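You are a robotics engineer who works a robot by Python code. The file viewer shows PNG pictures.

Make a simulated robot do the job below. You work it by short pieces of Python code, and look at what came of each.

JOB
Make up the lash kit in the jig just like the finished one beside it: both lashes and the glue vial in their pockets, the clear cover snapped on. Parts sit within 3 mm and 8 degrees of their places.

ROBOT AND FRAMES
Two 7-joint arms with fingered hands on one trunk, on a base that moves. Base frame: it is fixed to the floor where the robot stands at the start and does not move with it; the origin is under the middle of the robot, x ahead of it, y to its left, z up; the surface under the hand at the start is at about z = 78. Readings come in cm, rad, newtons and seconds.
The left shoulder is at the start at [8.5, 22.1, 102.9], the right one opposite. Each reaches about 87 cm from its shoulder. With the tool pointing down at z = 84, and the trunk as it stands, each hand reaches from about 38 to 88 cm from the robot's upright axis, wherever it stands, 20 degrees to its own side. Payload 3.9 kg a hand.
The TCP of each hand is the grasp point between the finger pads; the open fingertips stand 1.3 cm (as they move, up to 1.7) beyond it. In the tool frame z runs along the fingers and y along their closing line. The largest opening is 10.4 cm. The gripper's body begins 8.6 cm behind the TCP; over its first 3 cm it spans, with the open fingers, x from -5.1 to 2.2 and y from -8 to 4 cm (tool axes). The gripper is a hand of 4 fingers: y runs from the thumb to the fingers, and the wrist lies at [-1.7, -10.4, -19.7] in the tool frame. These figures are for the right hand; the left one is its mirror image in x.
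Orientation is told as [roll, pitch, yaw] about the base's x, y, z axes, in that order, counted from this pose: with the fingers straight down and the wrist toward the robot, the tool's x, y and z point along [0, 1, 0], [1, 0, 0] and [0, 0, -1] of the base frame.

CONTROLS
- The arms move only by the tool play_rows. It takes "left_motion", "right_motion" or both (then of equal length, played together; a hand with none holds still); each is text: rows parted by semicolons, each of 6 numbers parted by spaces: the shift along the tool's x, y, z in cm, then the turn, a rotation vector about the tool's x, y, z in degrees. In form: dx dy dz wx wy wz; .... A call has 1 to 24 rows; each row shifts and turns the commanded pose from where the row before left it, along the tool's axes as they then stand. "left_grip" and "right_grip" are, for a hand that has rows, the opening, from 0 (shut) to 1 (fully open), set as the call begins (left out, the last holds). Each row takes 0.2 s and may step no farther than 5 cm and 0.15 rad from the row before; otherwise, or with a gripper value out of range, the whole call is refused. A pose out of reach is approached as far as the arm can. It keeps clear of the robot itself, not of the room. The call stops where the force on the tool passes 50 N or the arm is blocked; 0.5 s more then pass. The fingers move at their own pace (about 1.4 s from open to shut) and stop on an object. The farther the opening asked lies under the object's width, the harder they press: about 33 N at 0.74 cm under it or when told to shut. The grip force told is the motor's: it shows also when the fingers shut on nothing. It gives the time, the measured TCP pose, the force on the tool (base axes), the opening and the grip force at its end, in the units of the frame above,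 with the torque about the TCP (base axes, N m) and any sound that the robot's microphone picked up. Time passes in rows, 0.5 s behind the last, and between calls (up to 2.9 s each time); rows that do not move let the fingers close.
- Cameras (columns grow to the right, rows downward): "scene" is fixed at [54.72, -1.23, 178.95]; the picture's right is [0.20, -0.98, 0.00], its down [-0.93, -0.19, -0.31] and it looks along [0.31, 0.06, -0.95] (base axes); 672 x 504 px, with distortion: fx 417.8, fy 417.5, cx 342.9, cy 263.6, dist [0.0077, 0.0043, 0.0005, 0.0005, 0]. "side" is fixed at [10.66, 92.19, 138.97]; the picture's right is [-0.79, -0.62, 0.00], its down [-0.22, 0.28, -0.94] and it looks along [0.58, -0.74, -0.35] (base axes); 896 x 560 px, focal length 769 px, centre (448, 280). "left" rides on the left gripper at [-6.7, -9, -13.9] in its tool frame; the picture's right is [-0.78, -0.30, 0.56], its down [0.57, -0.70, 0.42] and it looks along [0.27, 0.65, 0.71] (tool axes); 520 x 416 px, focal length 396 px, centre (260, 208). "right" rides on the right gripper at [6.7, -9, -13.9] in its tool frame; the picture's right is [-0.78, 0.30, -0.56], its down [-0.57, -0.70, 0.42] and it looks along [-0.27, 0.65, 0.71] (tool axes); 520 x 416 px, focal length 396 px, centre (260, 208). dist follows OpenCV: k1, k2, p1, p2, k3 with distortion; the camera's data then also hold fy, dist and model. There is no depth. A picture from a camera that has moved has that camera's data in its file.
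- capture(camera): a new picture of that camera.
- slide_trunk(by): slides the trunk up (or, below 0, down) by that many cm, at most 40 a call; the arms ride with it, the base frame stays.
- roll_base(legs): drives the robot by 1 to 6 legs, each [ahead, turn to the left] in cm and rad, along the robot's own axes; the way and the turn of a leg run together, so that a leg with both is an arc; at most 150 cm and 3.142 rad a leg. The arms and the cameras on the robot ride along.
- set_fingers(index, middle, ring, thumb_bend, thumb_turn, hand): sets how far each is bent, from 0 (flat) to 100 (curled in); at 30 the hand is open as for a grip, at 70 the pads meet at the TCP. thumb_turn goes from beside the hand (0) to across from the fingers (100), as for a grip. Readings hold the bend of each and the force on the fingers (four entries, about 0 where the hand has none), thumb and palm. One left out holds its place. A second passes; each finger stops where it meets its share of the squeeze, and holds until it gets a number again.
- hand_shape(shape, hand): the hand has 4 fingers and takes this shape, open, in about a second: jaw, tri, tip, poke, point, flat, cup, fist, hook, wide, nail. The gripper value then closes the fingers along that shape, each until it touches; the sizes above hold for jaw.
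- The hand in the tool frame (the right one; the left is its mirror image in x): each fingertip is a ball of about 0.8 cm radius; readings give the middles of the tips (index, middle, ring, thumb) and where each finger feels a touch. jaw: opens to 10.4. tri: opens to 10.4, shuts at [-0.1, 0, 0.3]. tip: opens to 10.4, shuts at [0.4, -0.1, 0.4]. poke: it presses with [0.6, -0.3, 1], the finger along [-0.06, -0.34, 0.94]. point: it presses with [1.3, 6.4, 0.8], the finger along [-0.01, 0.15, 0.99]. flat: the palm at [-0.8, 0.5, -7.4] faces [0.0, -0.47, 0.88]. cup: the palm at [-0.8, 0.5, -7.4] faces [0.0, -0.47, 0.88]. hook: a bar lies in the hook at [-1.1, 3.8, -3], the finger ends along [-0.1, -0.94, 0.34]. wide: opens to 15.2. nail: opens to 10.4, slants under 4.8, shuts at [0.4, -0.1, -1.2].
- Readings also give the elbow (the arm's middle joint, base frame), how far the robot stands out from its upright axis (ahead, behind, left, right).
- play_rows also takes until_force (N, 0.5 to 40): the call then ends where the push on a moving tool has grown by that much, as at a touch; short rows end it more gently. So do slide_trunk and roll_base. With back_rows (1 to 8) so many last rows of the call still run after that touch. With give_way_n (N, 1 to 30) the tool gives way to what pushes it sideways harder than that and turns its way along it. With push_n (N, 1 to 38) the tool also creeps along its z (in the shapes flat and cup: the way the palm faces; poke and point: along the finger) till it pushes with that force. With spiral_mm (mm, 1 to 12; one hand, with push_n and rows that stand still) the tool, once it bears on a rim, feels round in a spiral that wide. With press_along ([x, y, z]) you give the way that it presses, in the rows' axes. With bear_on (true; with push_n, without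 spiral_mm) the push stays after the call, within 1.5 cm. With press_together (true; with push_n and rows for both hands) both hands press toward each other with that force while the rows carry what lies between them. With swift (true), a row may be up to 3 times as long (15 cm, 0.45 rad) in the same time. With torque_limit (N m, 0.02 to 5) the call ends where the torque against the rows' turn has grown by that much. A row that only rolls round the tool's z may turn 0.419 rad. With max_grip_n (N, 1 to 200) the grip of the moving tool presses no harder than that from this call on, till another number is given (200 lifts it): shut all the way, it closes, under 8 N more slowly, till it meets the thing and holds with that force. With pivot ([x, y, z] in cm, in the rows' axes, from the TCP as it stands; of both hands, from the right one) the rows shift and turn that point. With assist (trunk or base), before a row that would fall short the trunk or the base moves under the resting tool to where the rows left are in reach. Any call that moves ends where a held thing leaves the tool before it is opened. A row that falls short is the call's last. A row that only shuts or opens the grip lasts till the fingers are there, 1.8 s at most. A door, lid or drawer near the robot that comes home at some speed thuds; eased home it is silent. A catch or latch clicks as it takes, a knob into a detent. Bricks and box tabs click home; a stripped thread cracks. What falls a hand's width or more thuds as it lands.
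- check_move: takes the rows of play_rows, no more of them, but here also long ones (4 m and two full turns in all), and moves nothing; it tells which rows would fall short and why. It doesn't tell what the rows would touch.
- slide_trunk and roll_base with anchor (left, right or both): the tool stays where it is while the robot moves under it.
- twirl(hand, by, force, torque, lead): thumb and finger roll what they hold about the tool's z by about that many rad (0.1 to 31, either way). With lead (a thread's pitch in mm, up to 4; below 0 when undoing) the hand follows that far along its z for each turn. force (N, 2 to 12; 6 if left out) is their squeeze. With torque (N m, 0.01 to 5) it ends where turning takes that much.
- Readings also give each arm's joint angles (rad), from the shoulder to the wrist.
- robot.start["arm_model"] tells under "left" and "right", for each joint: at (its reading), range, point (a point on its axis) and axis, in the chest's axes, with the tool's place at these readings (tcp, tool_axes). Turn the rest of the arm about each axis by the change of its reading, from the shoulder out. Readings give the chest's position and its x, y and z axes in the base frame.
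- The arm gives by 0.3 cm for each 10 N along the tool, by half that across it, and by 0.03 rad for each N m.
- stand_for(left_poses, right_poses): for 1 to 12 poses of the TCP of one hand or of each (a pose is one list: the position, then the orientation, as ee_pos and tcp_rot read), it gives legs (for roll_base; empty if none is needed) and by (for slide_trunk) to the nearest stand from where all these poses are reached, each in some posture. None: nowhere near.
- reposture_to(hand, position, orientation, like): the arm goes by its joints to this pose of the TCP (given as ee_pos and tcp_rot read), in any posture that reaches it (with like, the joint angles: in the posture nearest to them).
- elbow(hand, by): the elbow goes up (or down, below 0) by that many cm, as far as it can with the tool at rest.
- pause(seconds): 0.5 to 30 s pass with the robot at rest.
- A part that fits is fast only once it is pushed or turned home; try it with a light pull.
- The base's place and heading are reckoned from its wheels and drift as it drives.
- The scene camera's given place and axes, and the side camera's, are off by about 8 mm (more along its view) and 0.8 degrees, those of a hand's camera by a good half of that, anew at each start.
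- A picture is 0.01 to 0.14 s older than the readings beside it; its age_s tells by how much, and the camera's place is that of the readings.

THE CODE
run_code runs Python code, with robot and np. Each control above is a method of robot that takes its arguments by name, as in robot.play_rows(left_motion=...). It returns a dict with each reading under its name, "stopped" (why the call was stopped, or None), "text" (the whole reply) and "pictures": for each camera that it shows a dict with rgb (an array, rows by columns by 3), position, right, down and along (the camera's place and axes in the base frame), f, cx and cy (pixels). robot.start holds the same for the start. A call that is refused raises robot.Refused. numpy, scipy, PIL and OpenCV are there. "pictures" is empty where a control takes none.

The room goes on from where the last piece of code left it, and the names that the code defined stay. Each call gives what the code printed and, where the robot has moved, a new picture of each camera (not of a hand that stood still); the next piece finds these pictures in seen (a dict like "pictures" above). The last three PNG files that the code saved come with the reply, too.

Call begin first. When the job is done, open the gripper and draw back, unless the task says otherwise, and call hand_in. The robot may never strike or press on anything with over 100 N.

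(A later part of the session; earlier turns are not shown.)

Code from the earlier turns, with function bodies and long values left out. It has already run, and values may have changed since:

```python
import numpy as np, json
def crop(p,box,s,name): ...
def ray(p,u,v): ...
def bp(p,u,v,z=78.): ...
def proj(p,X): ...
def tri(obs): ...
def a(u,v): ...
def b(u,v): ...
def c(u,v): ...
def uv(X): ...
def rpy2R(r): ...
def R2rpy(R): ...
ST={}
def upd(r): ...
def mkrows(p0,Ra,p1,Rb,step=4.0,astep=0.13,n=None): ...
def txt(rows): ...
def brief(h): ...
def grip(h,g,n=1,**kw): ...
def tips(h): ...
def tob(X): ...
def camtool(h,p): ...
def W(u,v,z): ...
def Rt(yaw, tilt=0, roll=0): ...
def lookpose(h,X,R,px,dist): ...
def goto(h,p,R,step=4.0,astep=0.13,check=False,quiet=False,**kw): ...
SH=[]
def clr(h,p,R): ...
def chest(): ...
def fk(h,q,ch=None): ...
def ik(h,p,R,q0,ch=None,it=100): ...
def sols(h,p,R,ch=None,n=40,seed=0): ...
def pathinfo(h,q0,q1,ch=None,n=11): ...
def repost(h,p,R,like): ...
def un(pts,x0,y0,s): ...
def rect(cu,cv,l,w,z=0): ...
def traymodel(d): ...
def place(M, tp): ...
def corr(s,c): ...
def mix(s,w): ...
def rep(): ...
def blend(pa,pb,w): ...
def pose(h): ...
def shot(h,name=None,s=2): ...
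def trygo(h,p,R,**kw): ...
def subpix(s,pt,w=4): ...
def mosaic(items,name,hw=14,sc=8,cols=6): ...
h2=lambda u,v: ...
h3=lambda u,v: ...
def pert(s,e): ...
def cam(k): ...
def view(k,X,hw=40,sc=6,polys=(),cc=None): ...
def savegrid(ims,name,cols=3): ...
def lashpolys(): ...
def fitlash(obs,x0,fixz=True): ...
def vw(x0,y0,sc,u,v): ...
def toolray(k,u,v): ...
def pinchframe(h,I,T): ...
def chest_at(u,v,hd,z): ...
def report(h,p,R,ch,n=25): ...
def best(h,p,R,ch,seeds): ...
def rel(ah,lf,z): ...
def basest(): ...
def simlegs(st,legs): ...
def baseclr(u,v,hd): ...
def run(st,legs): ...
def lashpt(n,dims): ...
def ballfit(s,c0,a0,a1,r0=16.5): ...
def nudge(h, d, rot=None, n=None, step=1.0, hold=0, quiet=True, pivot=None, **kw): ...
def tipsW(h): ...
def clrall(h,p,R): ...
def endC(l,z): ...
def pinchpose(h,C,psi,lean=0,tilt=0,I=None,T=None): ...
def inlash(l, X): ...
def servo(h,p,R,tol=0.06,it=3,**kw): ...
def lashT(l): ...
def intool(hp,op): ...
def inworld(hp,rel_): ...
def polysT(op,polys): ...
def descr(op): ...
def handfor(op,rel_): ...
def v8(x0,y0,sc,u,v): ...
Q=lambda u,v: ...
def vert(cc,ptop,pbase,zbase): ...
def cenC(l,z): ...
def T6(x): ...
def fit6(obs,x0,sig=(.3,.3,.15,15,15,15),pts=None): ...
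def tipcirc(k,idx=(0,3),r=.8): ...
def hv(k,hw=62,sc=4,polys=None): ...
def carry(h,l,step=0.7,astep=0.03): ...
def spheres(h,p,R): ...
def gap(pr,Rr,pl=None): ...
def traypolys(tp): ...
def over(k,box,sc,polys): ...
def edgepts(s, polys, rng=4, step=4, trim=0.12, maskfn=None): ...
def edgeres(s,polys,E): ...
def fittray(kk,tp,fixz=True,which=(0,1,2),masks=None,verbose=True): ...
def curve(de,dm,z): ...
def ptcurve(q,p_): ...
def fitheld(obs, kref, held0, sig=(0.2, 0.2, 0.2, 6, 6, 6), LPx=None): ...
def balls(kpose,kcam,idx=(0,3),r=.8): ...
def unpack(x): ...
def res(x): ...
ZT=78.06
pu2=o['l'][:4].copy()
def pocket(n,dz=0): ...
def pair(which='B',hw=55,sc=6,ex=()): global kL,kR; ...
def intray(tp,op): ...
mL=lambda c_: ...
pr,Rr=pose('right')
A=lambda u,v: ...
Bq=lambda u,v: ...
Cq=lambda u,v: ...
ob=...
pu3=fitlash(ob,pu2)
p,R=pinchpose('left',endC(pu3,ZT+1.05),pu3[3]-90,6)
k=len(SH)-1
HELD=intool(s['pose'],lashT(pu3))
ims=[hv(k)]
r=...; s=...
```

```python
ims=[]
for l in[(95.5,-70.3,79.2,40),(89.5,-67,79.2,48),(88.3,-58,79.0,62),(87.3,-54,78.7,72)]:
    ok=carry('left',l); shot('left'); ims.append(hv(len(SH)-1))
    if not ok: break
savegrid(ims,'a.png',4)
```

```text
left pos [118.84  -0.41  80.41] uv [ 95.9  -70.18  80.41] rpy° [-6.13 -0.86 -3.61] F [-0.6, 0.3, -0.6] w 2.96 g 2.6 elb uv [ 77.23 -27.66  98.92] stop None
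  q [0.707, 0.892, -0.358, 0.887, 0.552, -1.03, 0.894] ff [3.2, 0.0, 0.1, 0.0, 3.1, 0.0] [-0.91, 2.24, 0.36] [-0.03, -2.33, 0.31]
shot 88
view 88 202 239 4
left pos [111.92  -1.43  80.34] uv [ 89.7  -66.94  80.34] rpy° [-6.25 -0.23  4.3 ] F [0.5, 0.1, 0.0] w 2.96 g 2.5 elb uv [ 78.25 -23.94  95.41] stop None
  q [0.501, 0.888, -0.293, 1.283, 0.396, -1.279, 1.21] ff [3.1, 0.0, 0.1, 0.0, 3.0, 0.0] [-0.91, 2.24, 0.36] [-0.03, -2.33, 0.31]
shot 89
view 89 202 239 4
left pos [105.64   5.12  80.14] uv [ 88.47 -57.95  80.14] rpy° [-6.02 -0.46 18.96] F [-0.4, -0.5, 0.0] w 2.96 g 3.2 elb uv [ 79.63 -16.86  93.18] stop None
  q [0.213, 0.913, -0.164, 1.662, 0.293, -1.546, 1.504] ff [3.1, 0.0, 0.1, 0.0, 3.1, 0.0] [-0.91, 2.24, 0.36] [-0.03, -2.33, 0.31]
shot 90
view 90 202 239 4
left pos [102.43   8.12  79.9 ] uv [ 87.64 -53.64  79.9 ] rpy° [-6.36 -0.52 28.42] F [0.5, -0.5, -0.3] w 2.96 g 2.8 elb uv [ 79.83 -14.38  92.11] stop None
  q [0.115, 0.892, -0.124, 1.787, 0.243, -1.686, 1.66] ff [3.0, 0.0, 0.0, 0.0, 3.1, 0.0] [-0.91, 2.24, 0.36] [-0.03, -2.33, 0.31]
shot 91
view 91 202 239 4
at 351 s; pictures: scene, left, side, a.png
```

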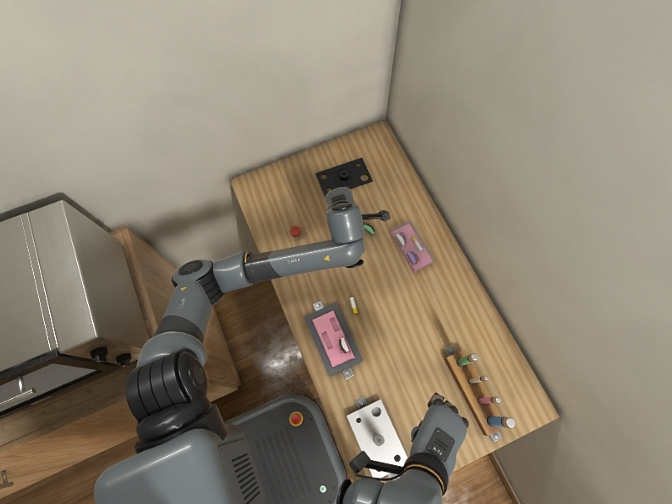

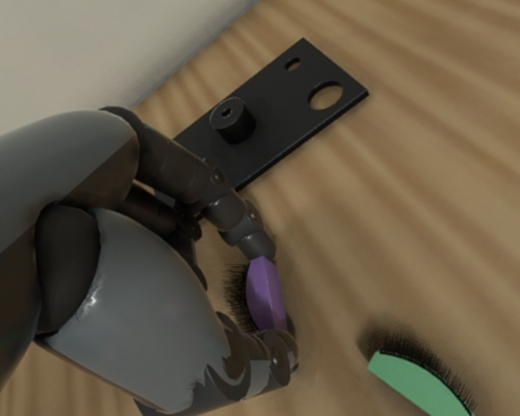

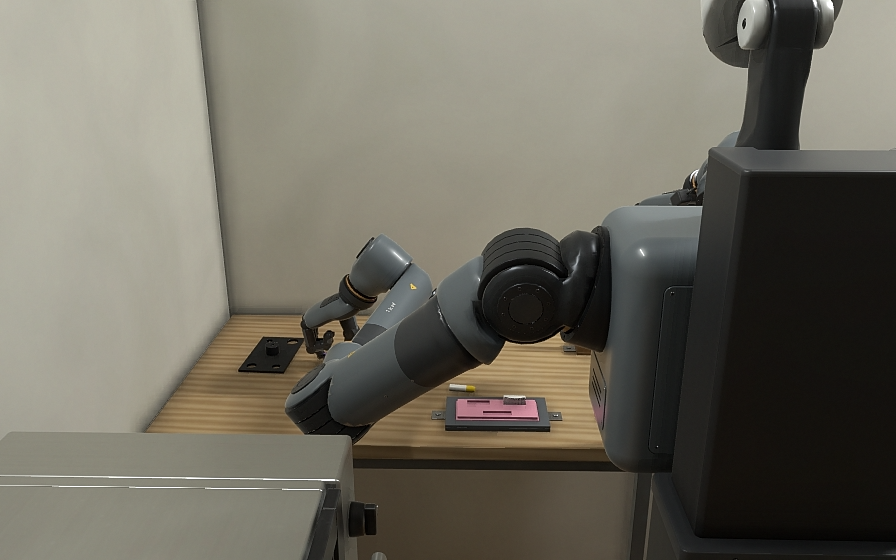

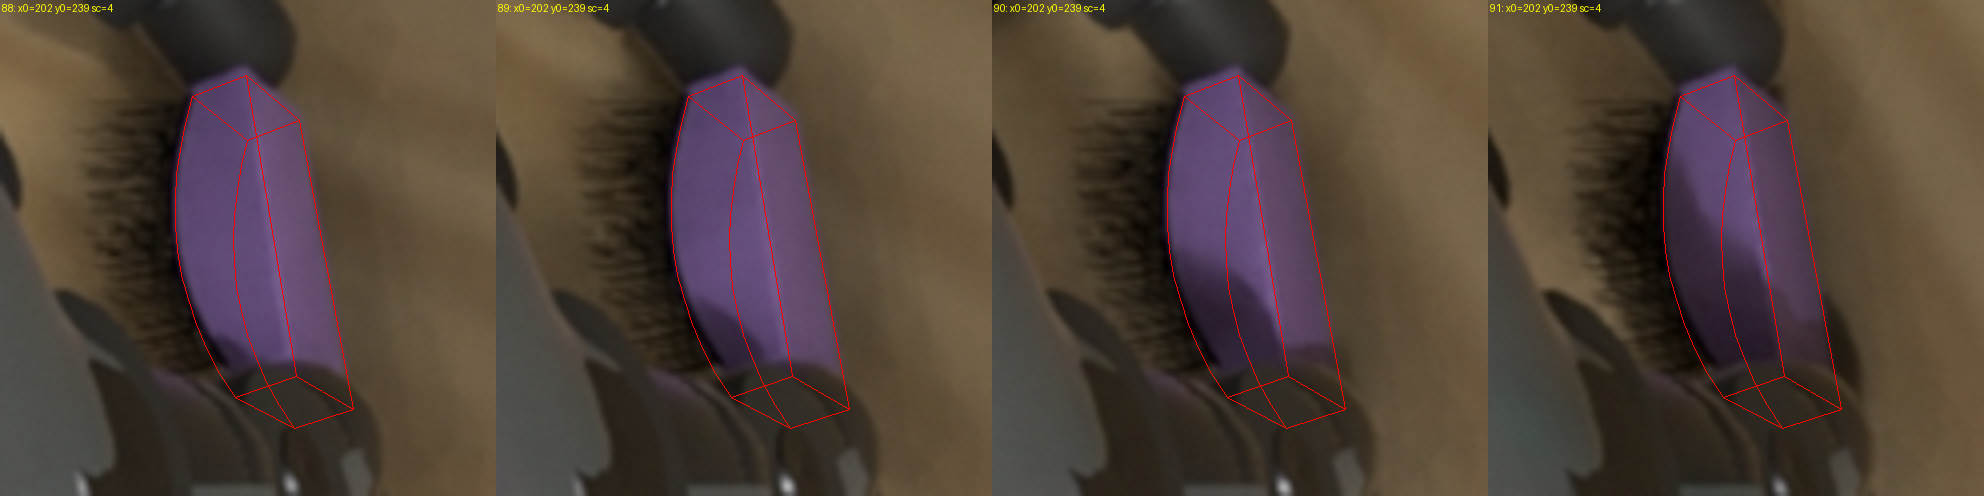

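```python
r=nudge('left',(0,0,-0.8),step=0.04,until_force=1.5); print(r['stopped']); op=inworld(pose('left'),HELD); print(descr(op)); d_=descr(op)
pu4=np.array([d_[0],d_[1],ZT,d_[5]])
grip('left',0.31,2); grip('left',0.44,2); tips('left')
nudge('left',(0,0,1.5),step=0.3); nudge('left',(0,0,2.5),step=1)
shot('left'); ks_=[len(SH)-1]
r=upd(robot.slide_trunk(by=6)); print(r['stopped'],ST['chest position'])
for psi,dz in[(-90,6),(-150,5),(pu4[3]-270,4.5)]:
    p,R=pinchpose('left',endC(pu4,ZT+dz)+W(0,-1 if psi<-100 else 0,0),psi); print(clr('left',p,R))
    if not trygo('left',p,R,astep=0.1): break
    print(ST['left_joint angles'])
    if psi<-100: shot('left'); ks_.append(len(SH)-1)
savegrid([view(kk,cenC(pu4,79),45,6,[place(P_,pu4) for P_ in lashpolys()]) for kk in ks_],'a.png',3)
```

```text
stopped in row 16 (left hand): the force on the tool changed by as much as was asked; the commanded pose now lies on the row's line, as far along as the tool got
[ 87.4  -53.97  78.17  -0.07   0.13  71.76]
left tip w 4.68 bend [52.0, 93.0, 95.0, 50.0, 100.0] tips [[-1.0, 2.99, 0.55], [1.16, -0.36, -4.61], [3.02, -0.73, -5.46], [-0.01, -3.28, 0.29]] ff [0.0, 0.1, 0.1, 0.0, 0.0, 0.0] g 0.1
shot 92
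None [29.63, 19.43, 116.0]
clear left wall 19.3 back wall 18.3
left pos [102.92   7.79  84.65] uv [ 87.84 -54.19  84.65] rpy° [ -0.17  -1.55 -43.54] F [-0.6, 0.2, 0.0] w 4.63 g 0.1 elb uv [ 84.31  -8.35 104.22] stop None
[-0.162, 1.148, 0.038, 1.815, 0.881, -0.923, 0.426]
clear left wall 7.6 back wall 15.6
left pos [103.54   6.47  83.43] uv [ 87.57 -55.62  83.43] rpy° [  -0.23   -1.49 -103.71] F [0.0, -0.4, -0.2] w 4.63 g 0.0 elb uv [ 83.41 -17.27 104.97] stop None
[0.286, 1.124, -0.066, 1.251, 1.695, -1.319, -1.103]
shot 93
clear left wall 6.2 back wall 12.2
NOT MOVED left hand would fall short: row 7 (row 7: the arm is stretched; short by 0.2 cm and 0.087 rad; the last pose is in reach with the trunk moved by -5.0 cm; with assist the robot looks for a place from which the rows are in reach)
left fingertips at the last pose, as now bent (base frame): [[100.1, 5.7, 82.6], [104.2, 5.4, 87.5], [105.4, 3.9, 88.3], [106.0, 7.7, 82.6]]
view 92 252 280 6
view 93 288 280 6
at 368 s; pictures: scene, right, left, side, a.png
```

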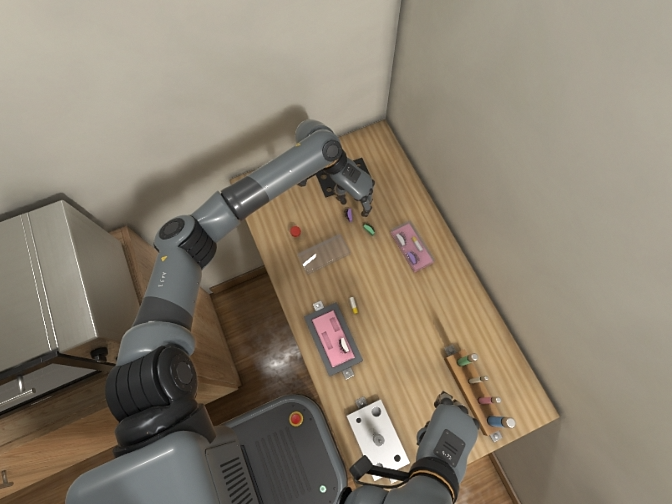

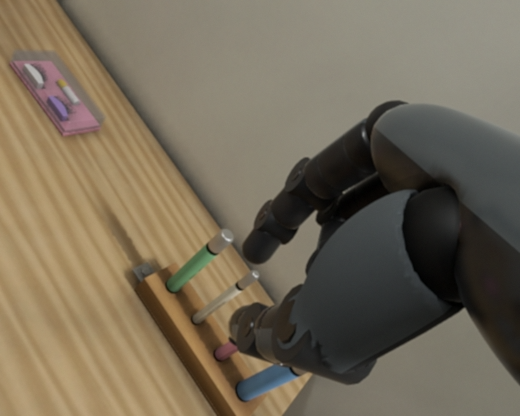

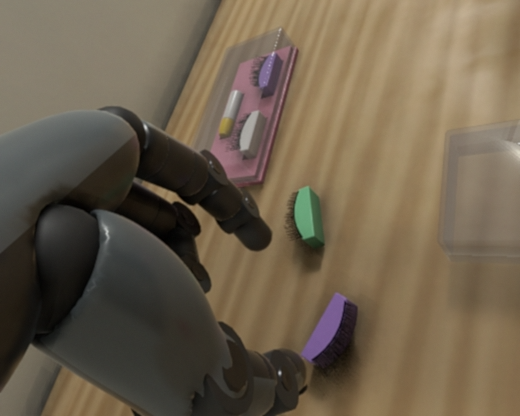

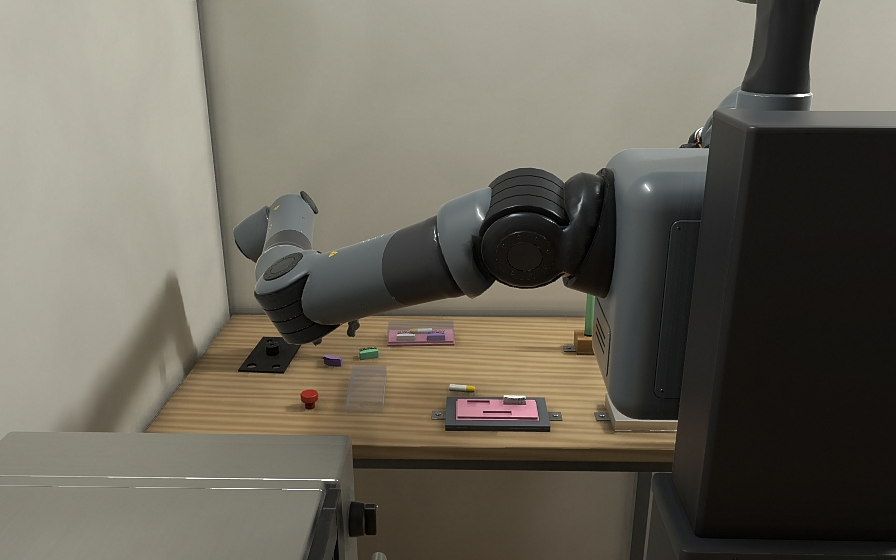

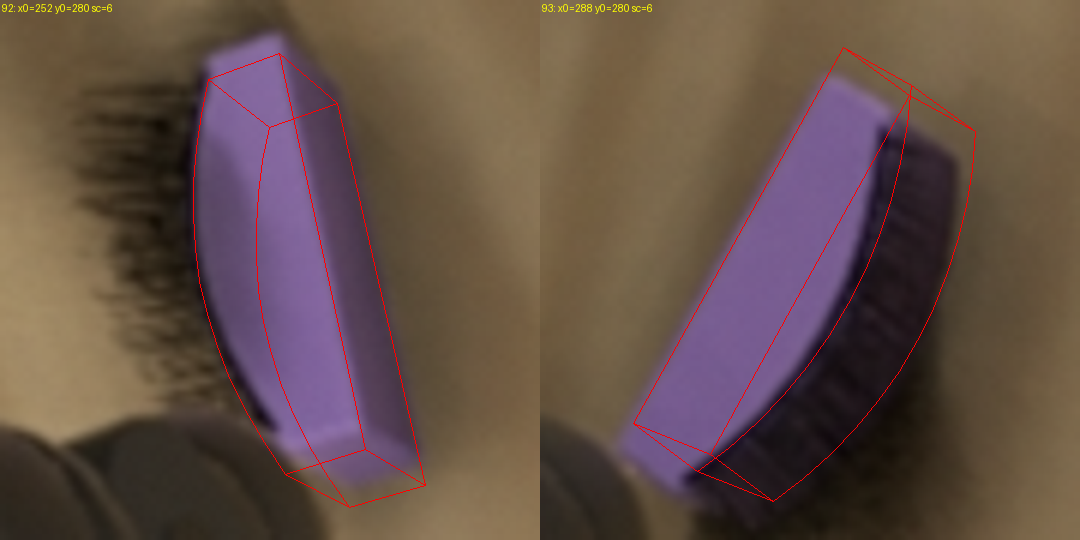

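```python
A=lambda u,v:v8(252,280,6,u,v); Bq=lambda u,v:v8(288,280,6,u-540,v)
obP=[(92,'br',A(279,29)),(92,'fr',A(203,59)),(92,'bl',A(362,424)),(92,'fl',A(282,447)),(92,'bl0',A(423,463)),(92,'fl0',A(350,488)),(93,'bl',Bq(829,70)),(93,'fl',Bq(896,112)),(93,'fl0',Bq(962,158)),(93,'br',Bq(613,452))]
pu4=fitlash(obP,pu4,fixz=False)
cp,cR=chest()
for z in(112,109,106):
    for lean in(0,-6):
        p,R=pinchpose('left',endC(pu4,ZT+1.05),pu4[3]-270,lean); ch=(np.r_[cp[:2],z],cR); m,q=best('left',p,R,ch,[ST['left_joint angles']]); print(z,lean,m,q)
```

```text
lash [ 87.6  -54.05  78.04  71.68] rms 0.5156363492005994
112 0 0.1295935180181902 [ 0.9   0.94 -0.39  0.49  1.57 -1.88 -2.06]
112 -6 0.1777258554372625 [ 0.73  1.01 -0.28  0.73  1.66 -1.83 -2.02]
109 0 0.08968249083621349 [ 0.84  1.   -0.35  0.66  1.62 -1.92 -1.95]
109 -6 0.14302259569055376 [ 0.71  1.05 -0.25  0.82  1.69 -1.86 -1.95]
106 0 0.05014080241405661 [ 0.83  1.05 -0.32  0.74  1.65 -1.96 -1.89]
106 -6 0.10667963890834042 [ 0.71  1.09 -0.23  0.87  1.72 -1.9  -1.89]
at 368 s; pictures: none, as the robot has not moved
```

```python
nudge('left',(0,0,6),step=1.5); r=upd(robot.slide_trunk(by=-5)); print(r['stopped'],ST['chest position']); brief('right')
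pu4[2]=ZT
p,R=pinchpose('left',endC(pu4,ZT+1.05),pu4[3]-270,-9); print(clr('left',p,R),best('left',p,R,None,[ST['left_joint angles']]))
if trygo('left',p+W(0,0,3.5),R,astep=0.1):
    print(ST['left_joint angles']); shot('left'); k=len(SH)-1; goto('left',p,R,check=True)
    savegrid([view(k,cenC(pu4,79),48,9,[place(P_,pu4) for P_ in lashpolys()])],'a.png',1)
```

```text
None [29.51, 19.31, 111.0]
right pos [ 56.74 -16.79 101.31] uv [ 36.03 -46.93 101.31] rpy° [ -0.11 -10.14 -23.78] F [0.3, 0.0, 0.3] w 2.02 g 0.1 elb uv [  9.42 -29.11  89.89] stop None
clear left wall 4.8 back wall 16.6 (np.float64(0.19481544124838512), array([ 0.66,  1.05, -0.24,  0.82,  1.71, -1.81, -2.01]))
left pos [102.83   7.32  83.07] uv [ 87.49 -54.52  83.07] rpy° [   8.31   -3.44 -152.35] F [-0.7, 0.7, 0.1] w 4.63 g 0.1 elb uv [ 81.26 -25.01 103.44] stop None
[0.656, 1.084, -0.185, 0.89, 1.724, -1.868, -1.934]
shot 94
every row is in reach
left fingertips at the last pose, as now bent (base frame): [[99.7, 6.6, 79.0], [103.6, 7.1, 84.1], [104.7, 5.7, 85.2], [105.7, 8.6, 79.0]]
view 94 273 265 9
at 373 s; pictures: scene, right, left, side, a.png
```

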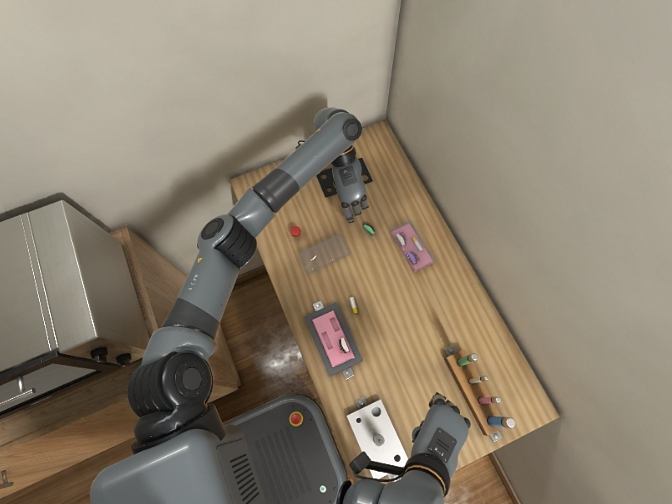

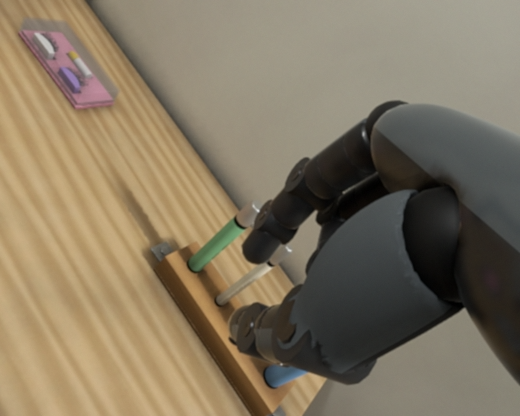

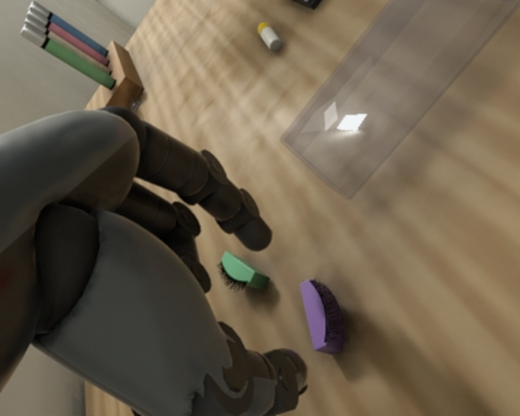

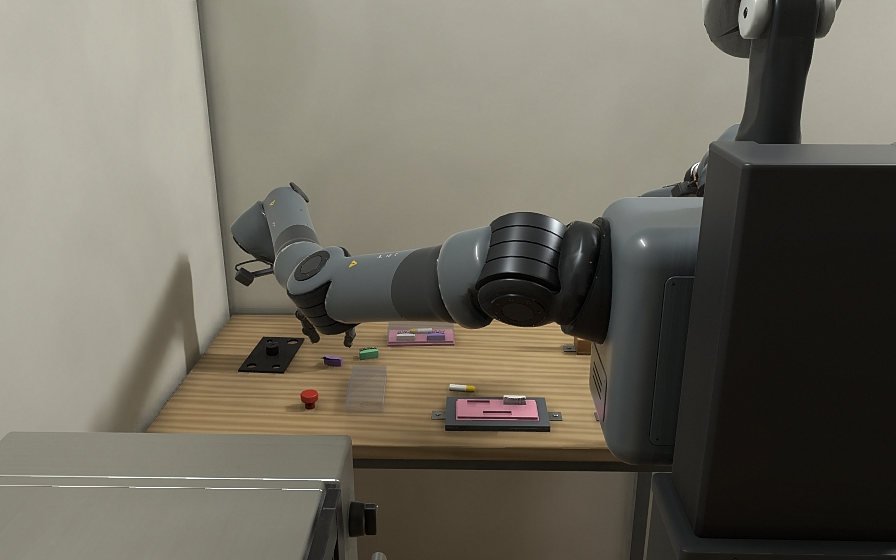

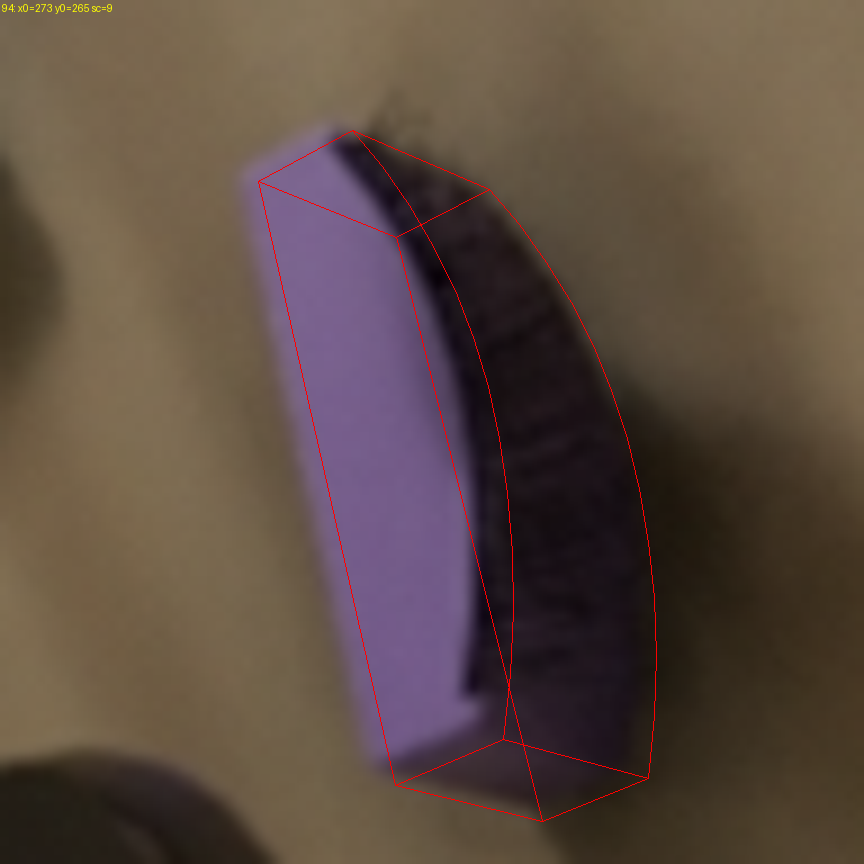

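```python
A=lambda u,v:v8(273,265,9,u,v)
obP+=[(94,'bl',A(238,175)),(94,'fl',A(333,120)),(94,'br',A(368,768)),(94,'fr',A(482,717)),(94,'br0',A(520,808))]
pu4=fitlash(obP,pu4,fixz=False)
p,R=pinchpose('left',endC(pu4,ZT+1.05),pu4[3]-270,-9)
servo('left',p+[0,0,1.6],R); print(inlash(pu4,tipsW('left')[[0,3]]))
r=nudge('left',(0,0,-1.2),step=0.2,until_force=3); print(r['stopped'])
r=nudge('left',(0,0,-0.7),step=0.04,until_force=1.5); print(r['stopped']); tips('left'); print(inlash(pu4,tipsW('left')[[0,3]]))
s=shot('left'); k=len(SH)-1; print(ST['left_wrist_force'],ST['left_finger forces'])
savegrid([view(k,cenC(pu4,79),95,5,[place(P_,pu4) for P_ in lashpolys()]+tipcirc(k))],'a.png',1)
```

```text
lash [ 87.55 -54.06  78.14  71.41] rms 0.9140130070314845
[[-0.26  3.11  2.42]
 [-0.15 -3.18  2.56]]
None
stopped in row 12 (left hand): the force on the tool changed by as much as was asked; the commanded pose now lies on the row's line, as far along as the tool got
left tip w 4.57 bend [52.0, 93.0, 95.0, 52.0, 100.0] tips [[-1.0, 2.99, 0.55], [1.16, -0.36, -4.61], [3.02, -0.73, -5.46], [0.02, -3.21, 0.25]] ff [0.1, 0.0, 0.1, 0.0, 1.6, 0.0] g 0.0
[[-0.08  3.11  0.83]
 [ 0.03 -3.18  0.97]]
shot 95
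[0.0, 0.5, 1.4] [0.0, 0.0, 0.0, 0.1, 1.2, 0.0]
view 95 174 200 5
at 380 s; pictures: scene, left, side, a.png
```

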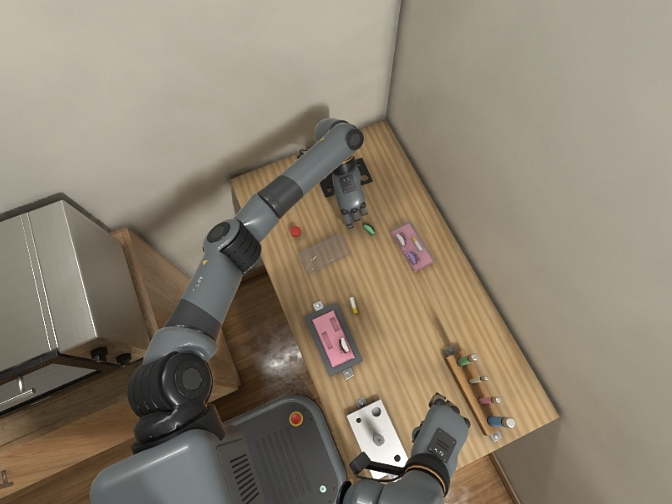

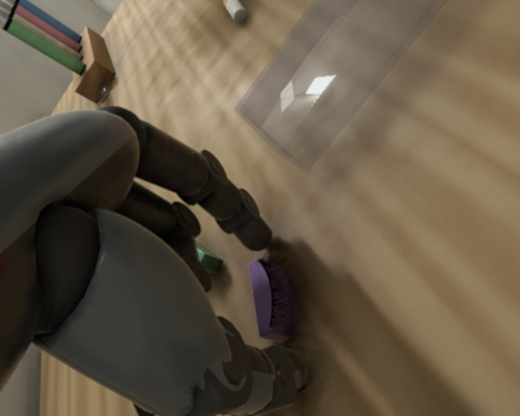

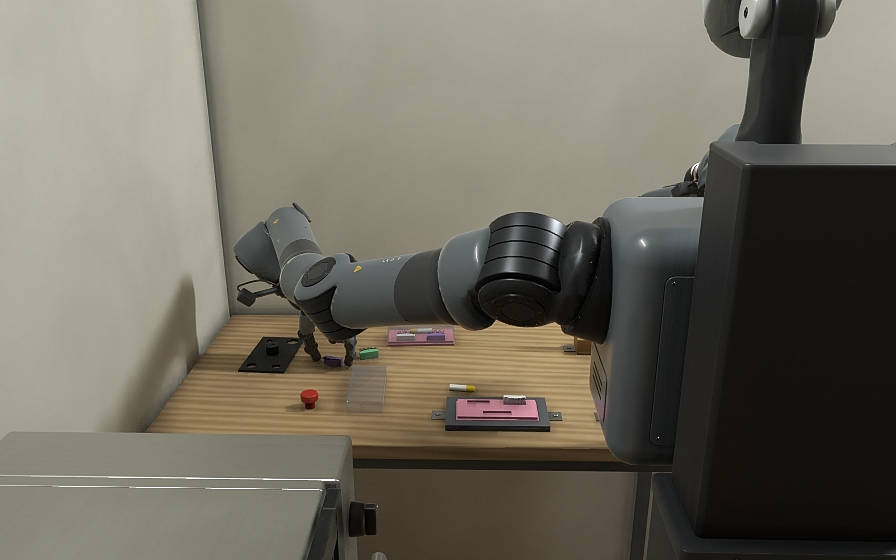

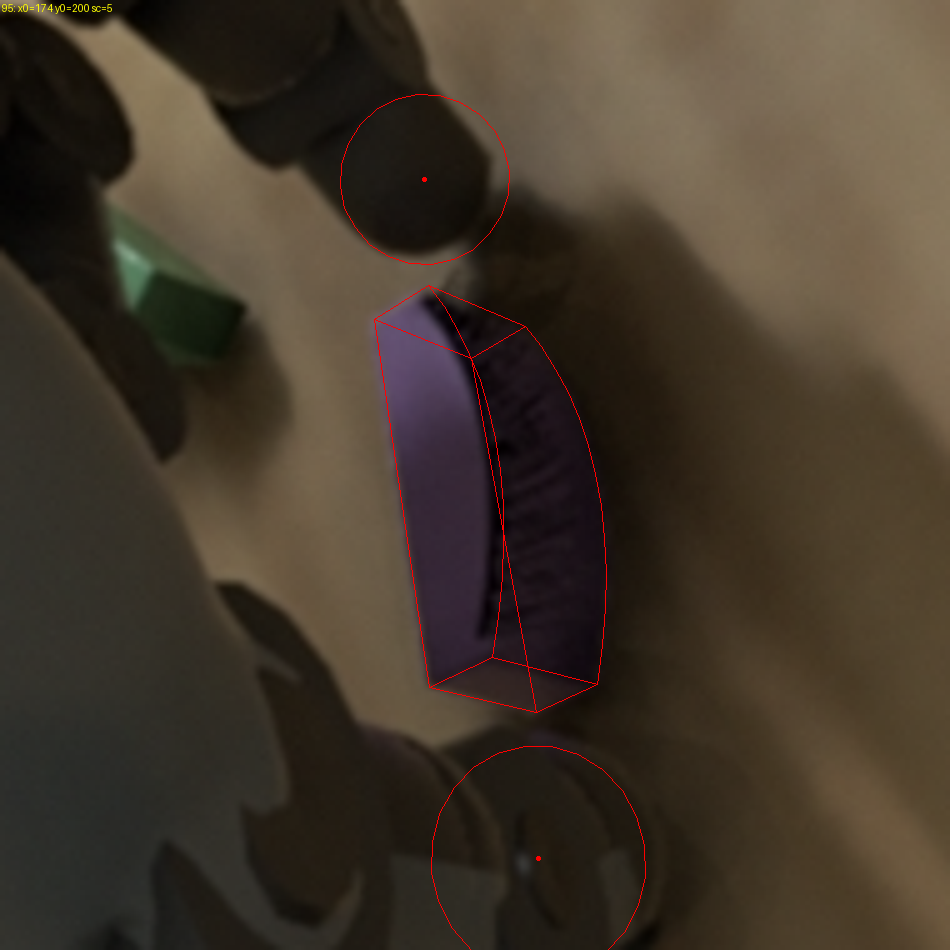

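```python
fh=np.array([np.cos(np.radians(pu4[3])),np.sin(np.radians(pu4[3])),0])
nudge('left',(0,0,0.12),n=1); nudge('left',-0.14*fh,n=2,hold=1); print(inlash(pu4,tipsW('left')[[0,3]]))
s=shot('left'); k0_=len(SH)-1; v0=view(k0_,cenC(pu4,79),62,4,[place(P_,pu4) for P_ in lashpolys()]+tipcirc(k0_))
grip('left',0.36,2,max_grip_n=2.5); grip('left',0.2,3,max_grip_n=2.5); tips('left'); print(inlash(pu4,tipsW('left')[[0,3]]))
s=shot('left'); k=len(SH)-1; HELD=intool(s['pose'],lashT(pu4))
ims=[v0,hv(k)]
nudge('left',(0,0,0.4),n=2,hold=1)
r=upd(robot.pause(seconds=4)); print(r['stopped']); s=shot('left'); tips('left'); ims.append(hv(len(SH)-1))
savegrid(ims,'a.png',3)
```

```text
[[-0.24  3.09  1.05]
 [-0.21 -3.16  1.16]]
shot 96
view 96 214 232 4
left tip w 3.11 bend [59.0, 96.0, 97.0, 58.0, 100.0] tips [[-0.91, 2.22, 0.46], [1.02, -0.31, -5.03], [2.99, -0.69, -5.71], [0.0, -2.34, 0.31]] ff [2.4, 0.0, 0.1, 0.1, 2.4, 0.1] g 2.3
[[-0.19  2.32  1.05]
 [-0.28 -2.33  1.1 ]]
shot 97
view 97 215 233 4
None
shot 98
left tip w 3.07 bend [59.0, 96.0, 98.0, 59.0, 100.0] tips [[-0.91, 2.22, 0.46], [1.02, -0.31, -5.03], [3.02, -0.6, -5.79], [0.0, -2.34, 0.31]] ff [2.7, 0.0, 0.0, 0.1, 2.6, 0.0] g 2.6
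view 98 215 233 4
at 390 s; pictures: scene, left, side, a.png
```

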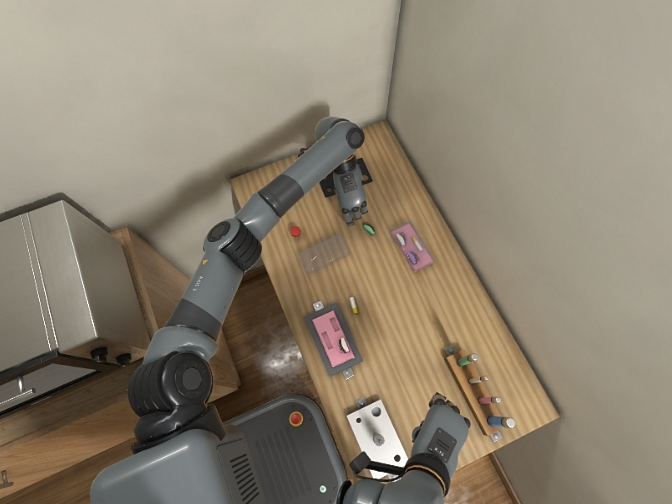

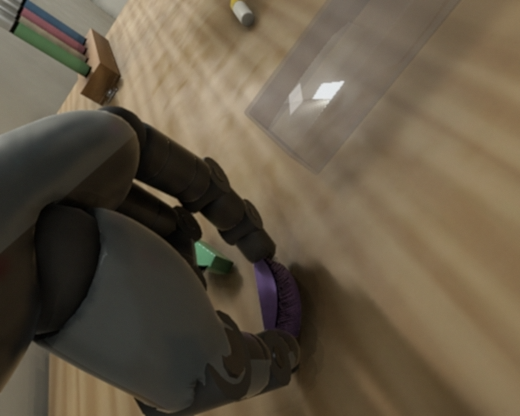

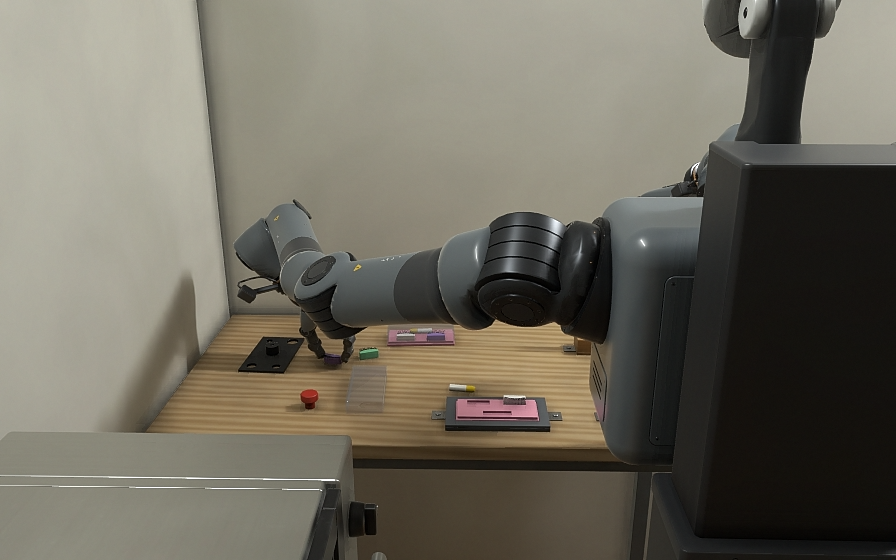

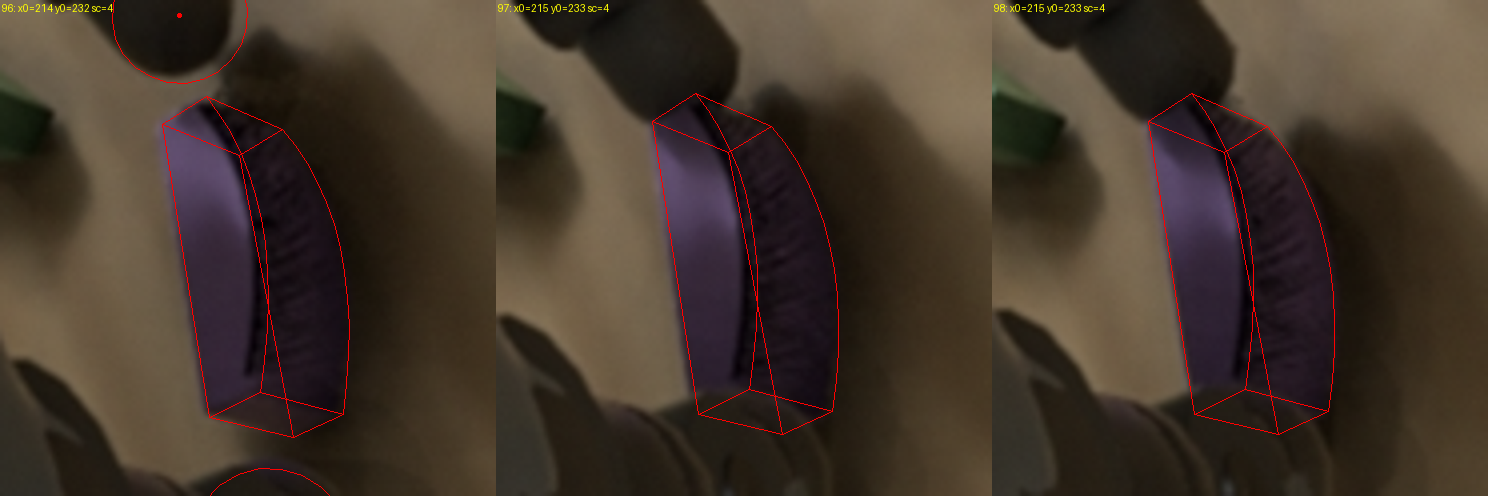

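```python
ims=[];ok=True
for l in[(85,-53,ZT+1,80),(79,-52.9,ZT+1,86),(70,-52.5,ZT+1.2,90)]:
    ok=carry('left',l)
    if not ok: break
shot('left'); ims.append(hv(len(SH)-1))
if ok:
    r=upd(robot.slide_trunk(by=8,anchor='left')); print(r['stopped'],ST['chest position']); brief('left'); shot('left'); ims.append(hv(len(SH)-1))
    if not r['stopped']:
        for l in[(67,-50,ZT+4,90),(62,-43.5,ZT+4.2,90)]:
            ok=carry('left',l)
            if not ok: break
        shot('left'); ims.append(hv(len(SH)-1))
savegrid(ims,'a.png',3)
```

```text
left pos [100.12   6.66  80.76] uv [ 84.91 -53.46  80.76] rpy° [   8.54   -3.09 -144.44] F [-0.8, -0.4, 0.5] w 3.07 g 2.5 elb uv [ 82.57 -19.8  100.27] stop None
  q [0.403, 1.103, -0.073, 1.183, 1.778, -1.693, -1.726] ff [2.7, 0.0, 0.0, 0.0, 2.8, 0.0] [-0.91, 2.22, 0.46] [0.0, -2.34, 0.31]
left pos [95.4   3.16 80.51] uv [ 79.04 -53.52  80.51] rpy° [   8.54   -2.92 -138.03] F [-0.5, 0.8, -0.3] w 3.07 g 2.8 elb uv [ 82.83 -16.69  99.  ] stop None
  q [0.237, 1.093, -0.019, 1.492, 1.766, -1.517, -1.466] ff [2.6, 0.0, 0.0, 0.0, 2.7, 0.1] [-0.91, 2.22, 0.46] [0.0, -2.34, 0.31]
left pos [87.97 -1.85 80.91] uv [ 70.08 -53.2   80.91] rpy° [   9.05   -2.81 -134.59] F [-0.4, 0.4, 0.4] w 3.07 g 2.3 elb uv [ 82.99 -14.75  97.74] stop None
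  q [0.15, 1.077, -0.056, 1.805, 1.684, -1.34, -1.189] ff [2.6, 0.0, 0.0, 0.1, 2.6, 0.0] [-0.91, 2.22, 0.46] [0.0, -2.34, 0.31]
shot 99
view 99 215 233 4
None [29.58, 19.41, 118.78]
left pos [87.89 -1.93 80.85] uv [ 69.97 -53.22  80.85] rpy° [   9.     -2.92 -134.53] F [-0.5, -0.9, -0.1] w 3.07 g 2.6 elb uv [ 81.47 -14.89 102.94] stop None
shot 100
view 100 215 233 4
left pos [83.96 -1.65 83.44] uv [ 66.96 -50.69  83.44] rpy° [   8.42   -2.81 -134.13] F [0.6, 0.8, 0.0] w 3.07 g 3.1 elb uv [ 82.45 -12.53 103.93] stop None
  q [0.047, 1.033, -0.119, 1.89, 1.599, -1.229, -1.169] ff [2.7, 0.0, 0.0, 0.0, 2.7, 0.0] [-0.91, 2.22, 0.46] [0.0, -2.34, 0.31]
left pos [76.06  0.95 83.92] uv [ 62.09 -43.94  83.92] rpy° [   8.42   -2.81 -134.13] F [0.2, -0.3, 0.5] w 3.18 g 2.2 elb uv [ 82.57  -6.77 104.47] stop None
  q [-0.192, 1.061, -0.058, 2.201, 1.508, -1.134, -1.023] ff [2.2, 0.1, 0.1, 0.1, 2.4, 0.0] [-0.91, 2.22, 0.46] [0.0, -2.34, 0.31]
shot 101
view 101 215 233 4
at 405 s; pictures: scene, right, left, side, a.png
```

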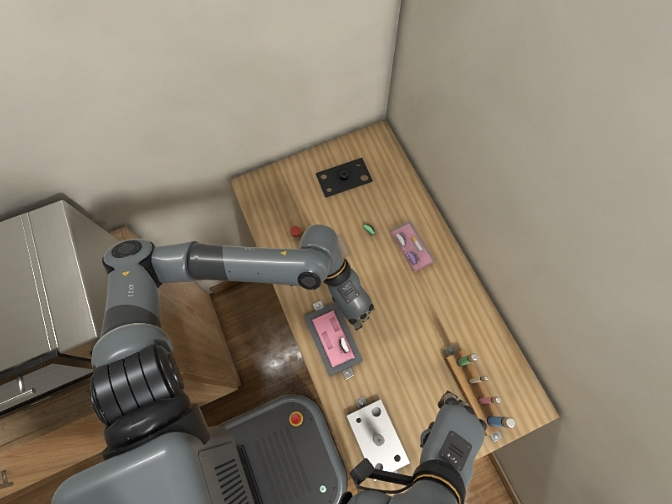

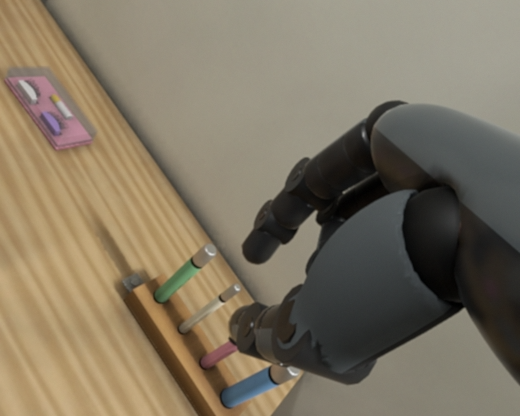

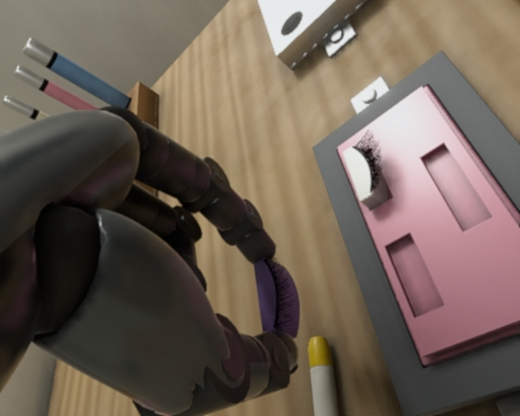

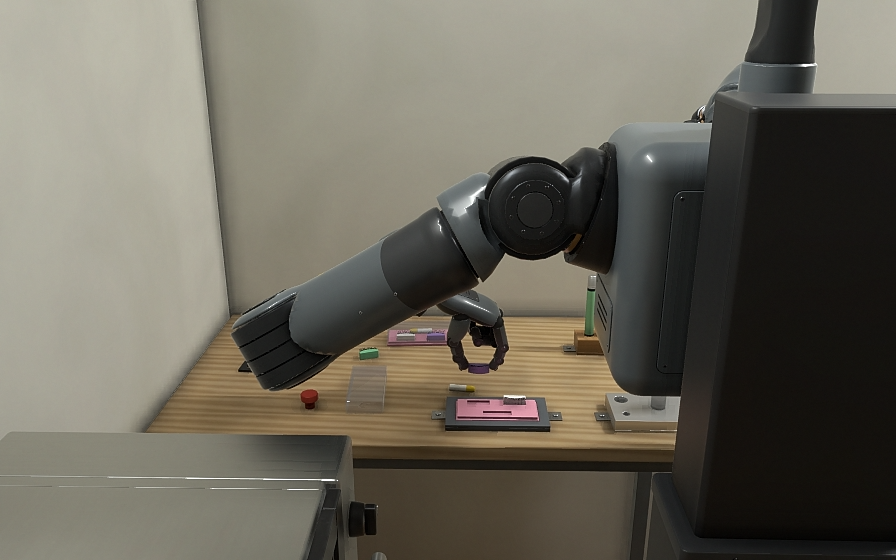

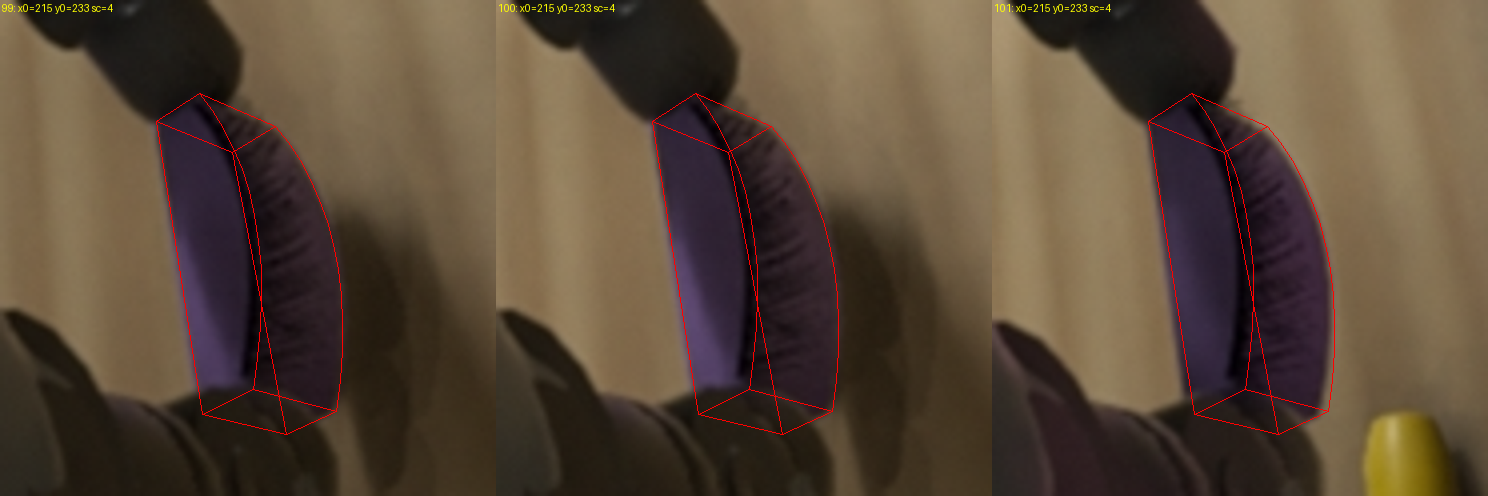

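```python
import inspect
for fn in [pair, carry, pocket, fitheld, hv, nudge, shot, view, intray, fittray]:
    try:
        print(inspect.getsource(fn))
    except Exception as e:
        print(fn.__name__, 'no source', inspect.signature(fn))
print(HELD)
brief()
```

```text
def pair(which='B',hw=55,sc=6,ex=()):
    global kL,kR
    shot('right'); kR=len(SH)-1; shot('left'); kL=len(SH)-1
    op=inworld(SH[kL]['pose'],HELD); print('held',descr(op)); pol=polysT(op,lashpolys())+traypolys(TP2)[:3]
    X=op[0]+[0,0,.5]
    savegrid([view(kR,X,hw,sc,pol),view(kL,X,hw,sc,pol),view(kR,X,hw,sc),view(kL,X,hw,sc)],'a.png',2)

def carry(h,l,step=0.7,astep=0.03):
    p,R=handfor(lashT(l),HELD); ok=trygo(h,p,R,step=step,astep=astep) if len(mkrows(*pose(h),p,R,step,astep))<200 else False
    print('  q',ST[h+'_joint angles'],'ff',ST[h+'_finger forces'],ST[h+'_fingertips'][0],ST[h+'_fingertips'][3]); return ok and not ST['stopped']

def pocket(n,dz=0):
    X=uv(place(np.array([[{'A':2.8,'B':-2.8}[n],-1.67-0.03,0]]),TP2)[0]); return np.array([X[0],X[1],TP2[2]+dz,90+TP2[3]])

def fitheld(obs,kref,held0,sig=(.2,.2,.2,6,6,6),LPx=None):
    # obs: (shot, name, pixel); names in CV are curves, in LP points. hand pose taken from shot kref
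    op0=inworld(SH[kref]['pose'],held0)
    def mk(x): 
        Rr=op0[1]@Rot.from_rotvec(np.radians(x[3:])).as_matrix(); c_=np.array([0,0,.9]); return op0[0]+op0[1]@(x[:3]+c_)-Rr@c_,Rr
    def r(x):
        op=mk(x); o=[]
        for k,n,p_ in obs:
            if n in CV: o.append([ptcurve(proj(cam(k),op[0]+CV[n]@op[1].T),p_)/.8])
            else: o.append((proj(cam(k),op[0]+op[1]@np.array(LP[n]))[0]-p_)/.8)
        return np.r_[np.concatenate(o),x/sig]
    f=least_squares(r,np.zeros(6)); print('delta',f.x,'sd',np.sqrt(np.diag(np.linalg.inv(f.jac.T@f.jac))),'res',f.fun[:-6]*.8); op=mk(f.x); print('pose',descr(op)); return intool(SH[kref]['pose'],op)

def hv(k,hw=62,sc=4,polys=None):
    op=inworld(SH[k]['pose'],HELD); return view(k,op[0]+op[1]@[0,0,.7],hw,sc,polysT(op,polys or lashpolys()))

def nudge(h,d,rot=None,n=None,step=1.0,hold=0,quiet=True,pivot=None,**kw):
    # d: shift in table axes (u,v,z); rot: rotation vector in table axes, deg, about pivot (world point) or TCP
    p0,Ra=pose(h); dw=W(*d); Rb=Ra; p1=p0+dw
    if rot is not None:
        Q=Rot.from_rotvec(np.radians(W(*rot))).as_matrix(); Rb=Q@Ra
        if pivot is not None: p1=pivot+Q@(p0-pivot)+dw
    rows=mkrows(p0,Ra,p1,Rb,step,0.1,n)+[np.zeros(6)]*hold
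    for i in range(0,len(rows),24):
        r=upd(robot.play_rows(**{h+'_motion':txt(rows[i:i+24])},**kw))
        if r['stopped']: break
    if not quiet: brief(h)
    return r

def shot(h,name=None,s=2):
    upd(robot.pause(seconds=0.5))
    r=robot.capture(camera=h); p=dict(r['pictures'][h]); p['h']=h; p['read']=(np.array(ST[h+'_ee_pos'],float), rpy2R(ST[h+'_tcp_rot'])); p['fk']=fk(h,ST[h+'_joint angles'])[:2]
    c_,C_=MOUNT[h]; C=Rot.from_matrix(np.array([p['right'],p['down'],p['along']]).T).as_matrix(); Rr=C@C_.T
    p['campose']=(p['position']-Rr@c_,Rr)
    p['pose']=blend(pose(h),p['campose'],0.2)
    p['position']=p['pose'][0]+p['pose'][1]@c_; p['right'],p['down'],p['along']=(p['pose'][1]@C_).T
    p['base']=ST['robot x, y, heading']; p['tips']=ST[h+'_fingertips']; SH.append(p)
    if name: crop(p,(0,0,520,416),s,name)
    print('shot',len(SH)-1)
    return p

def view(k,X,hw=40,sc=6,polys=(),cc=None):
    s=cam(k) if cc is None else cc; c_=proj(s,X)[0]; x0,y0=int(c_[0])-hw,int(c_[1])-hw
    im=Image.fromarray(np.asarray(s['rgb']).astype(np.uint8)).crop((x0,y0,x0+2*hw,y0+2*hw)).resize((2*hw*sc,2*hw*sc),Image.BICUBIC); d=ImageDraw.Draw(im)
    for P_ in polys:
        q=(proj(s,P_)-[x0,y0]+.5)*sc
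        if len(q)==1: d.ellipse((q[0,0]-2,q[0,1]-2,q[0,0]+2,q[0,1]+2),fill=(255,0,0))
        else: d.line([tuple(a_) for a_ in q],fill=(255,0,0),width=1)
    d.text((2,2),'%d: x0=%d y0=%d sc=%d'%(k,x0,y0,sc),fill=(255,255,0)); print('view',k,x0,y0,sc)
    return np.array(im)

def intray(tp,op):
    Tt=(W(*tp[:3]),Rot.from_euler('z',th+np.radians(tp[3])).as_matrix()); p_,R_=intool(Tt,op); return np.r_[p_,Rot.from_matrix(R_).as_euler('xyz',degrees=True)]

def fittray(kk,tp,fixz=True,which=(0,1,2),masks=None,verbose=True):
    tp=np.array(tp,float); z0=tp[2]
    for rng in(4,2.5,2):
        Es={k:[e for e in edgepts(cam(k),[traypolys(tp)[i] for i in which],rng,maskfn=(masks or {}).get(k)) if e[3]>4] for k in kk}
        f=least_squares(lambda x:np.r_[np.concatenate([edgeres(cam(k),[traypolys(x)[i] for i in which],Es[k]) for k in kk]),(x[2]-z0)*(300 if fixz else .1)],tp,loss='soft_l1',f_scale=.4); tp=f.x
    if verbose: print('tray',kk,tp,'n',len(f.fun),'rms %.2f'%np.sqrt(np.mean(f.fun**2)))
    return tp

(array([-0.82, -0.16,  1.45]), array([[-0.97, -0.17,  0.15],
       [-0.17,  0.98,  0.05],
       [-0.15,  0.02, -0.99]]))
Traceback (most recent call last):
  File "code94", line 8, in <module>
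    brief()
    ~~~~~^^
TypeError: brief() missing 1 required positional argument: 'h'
at 405 s; pictures: none, as the robot has not moved
```

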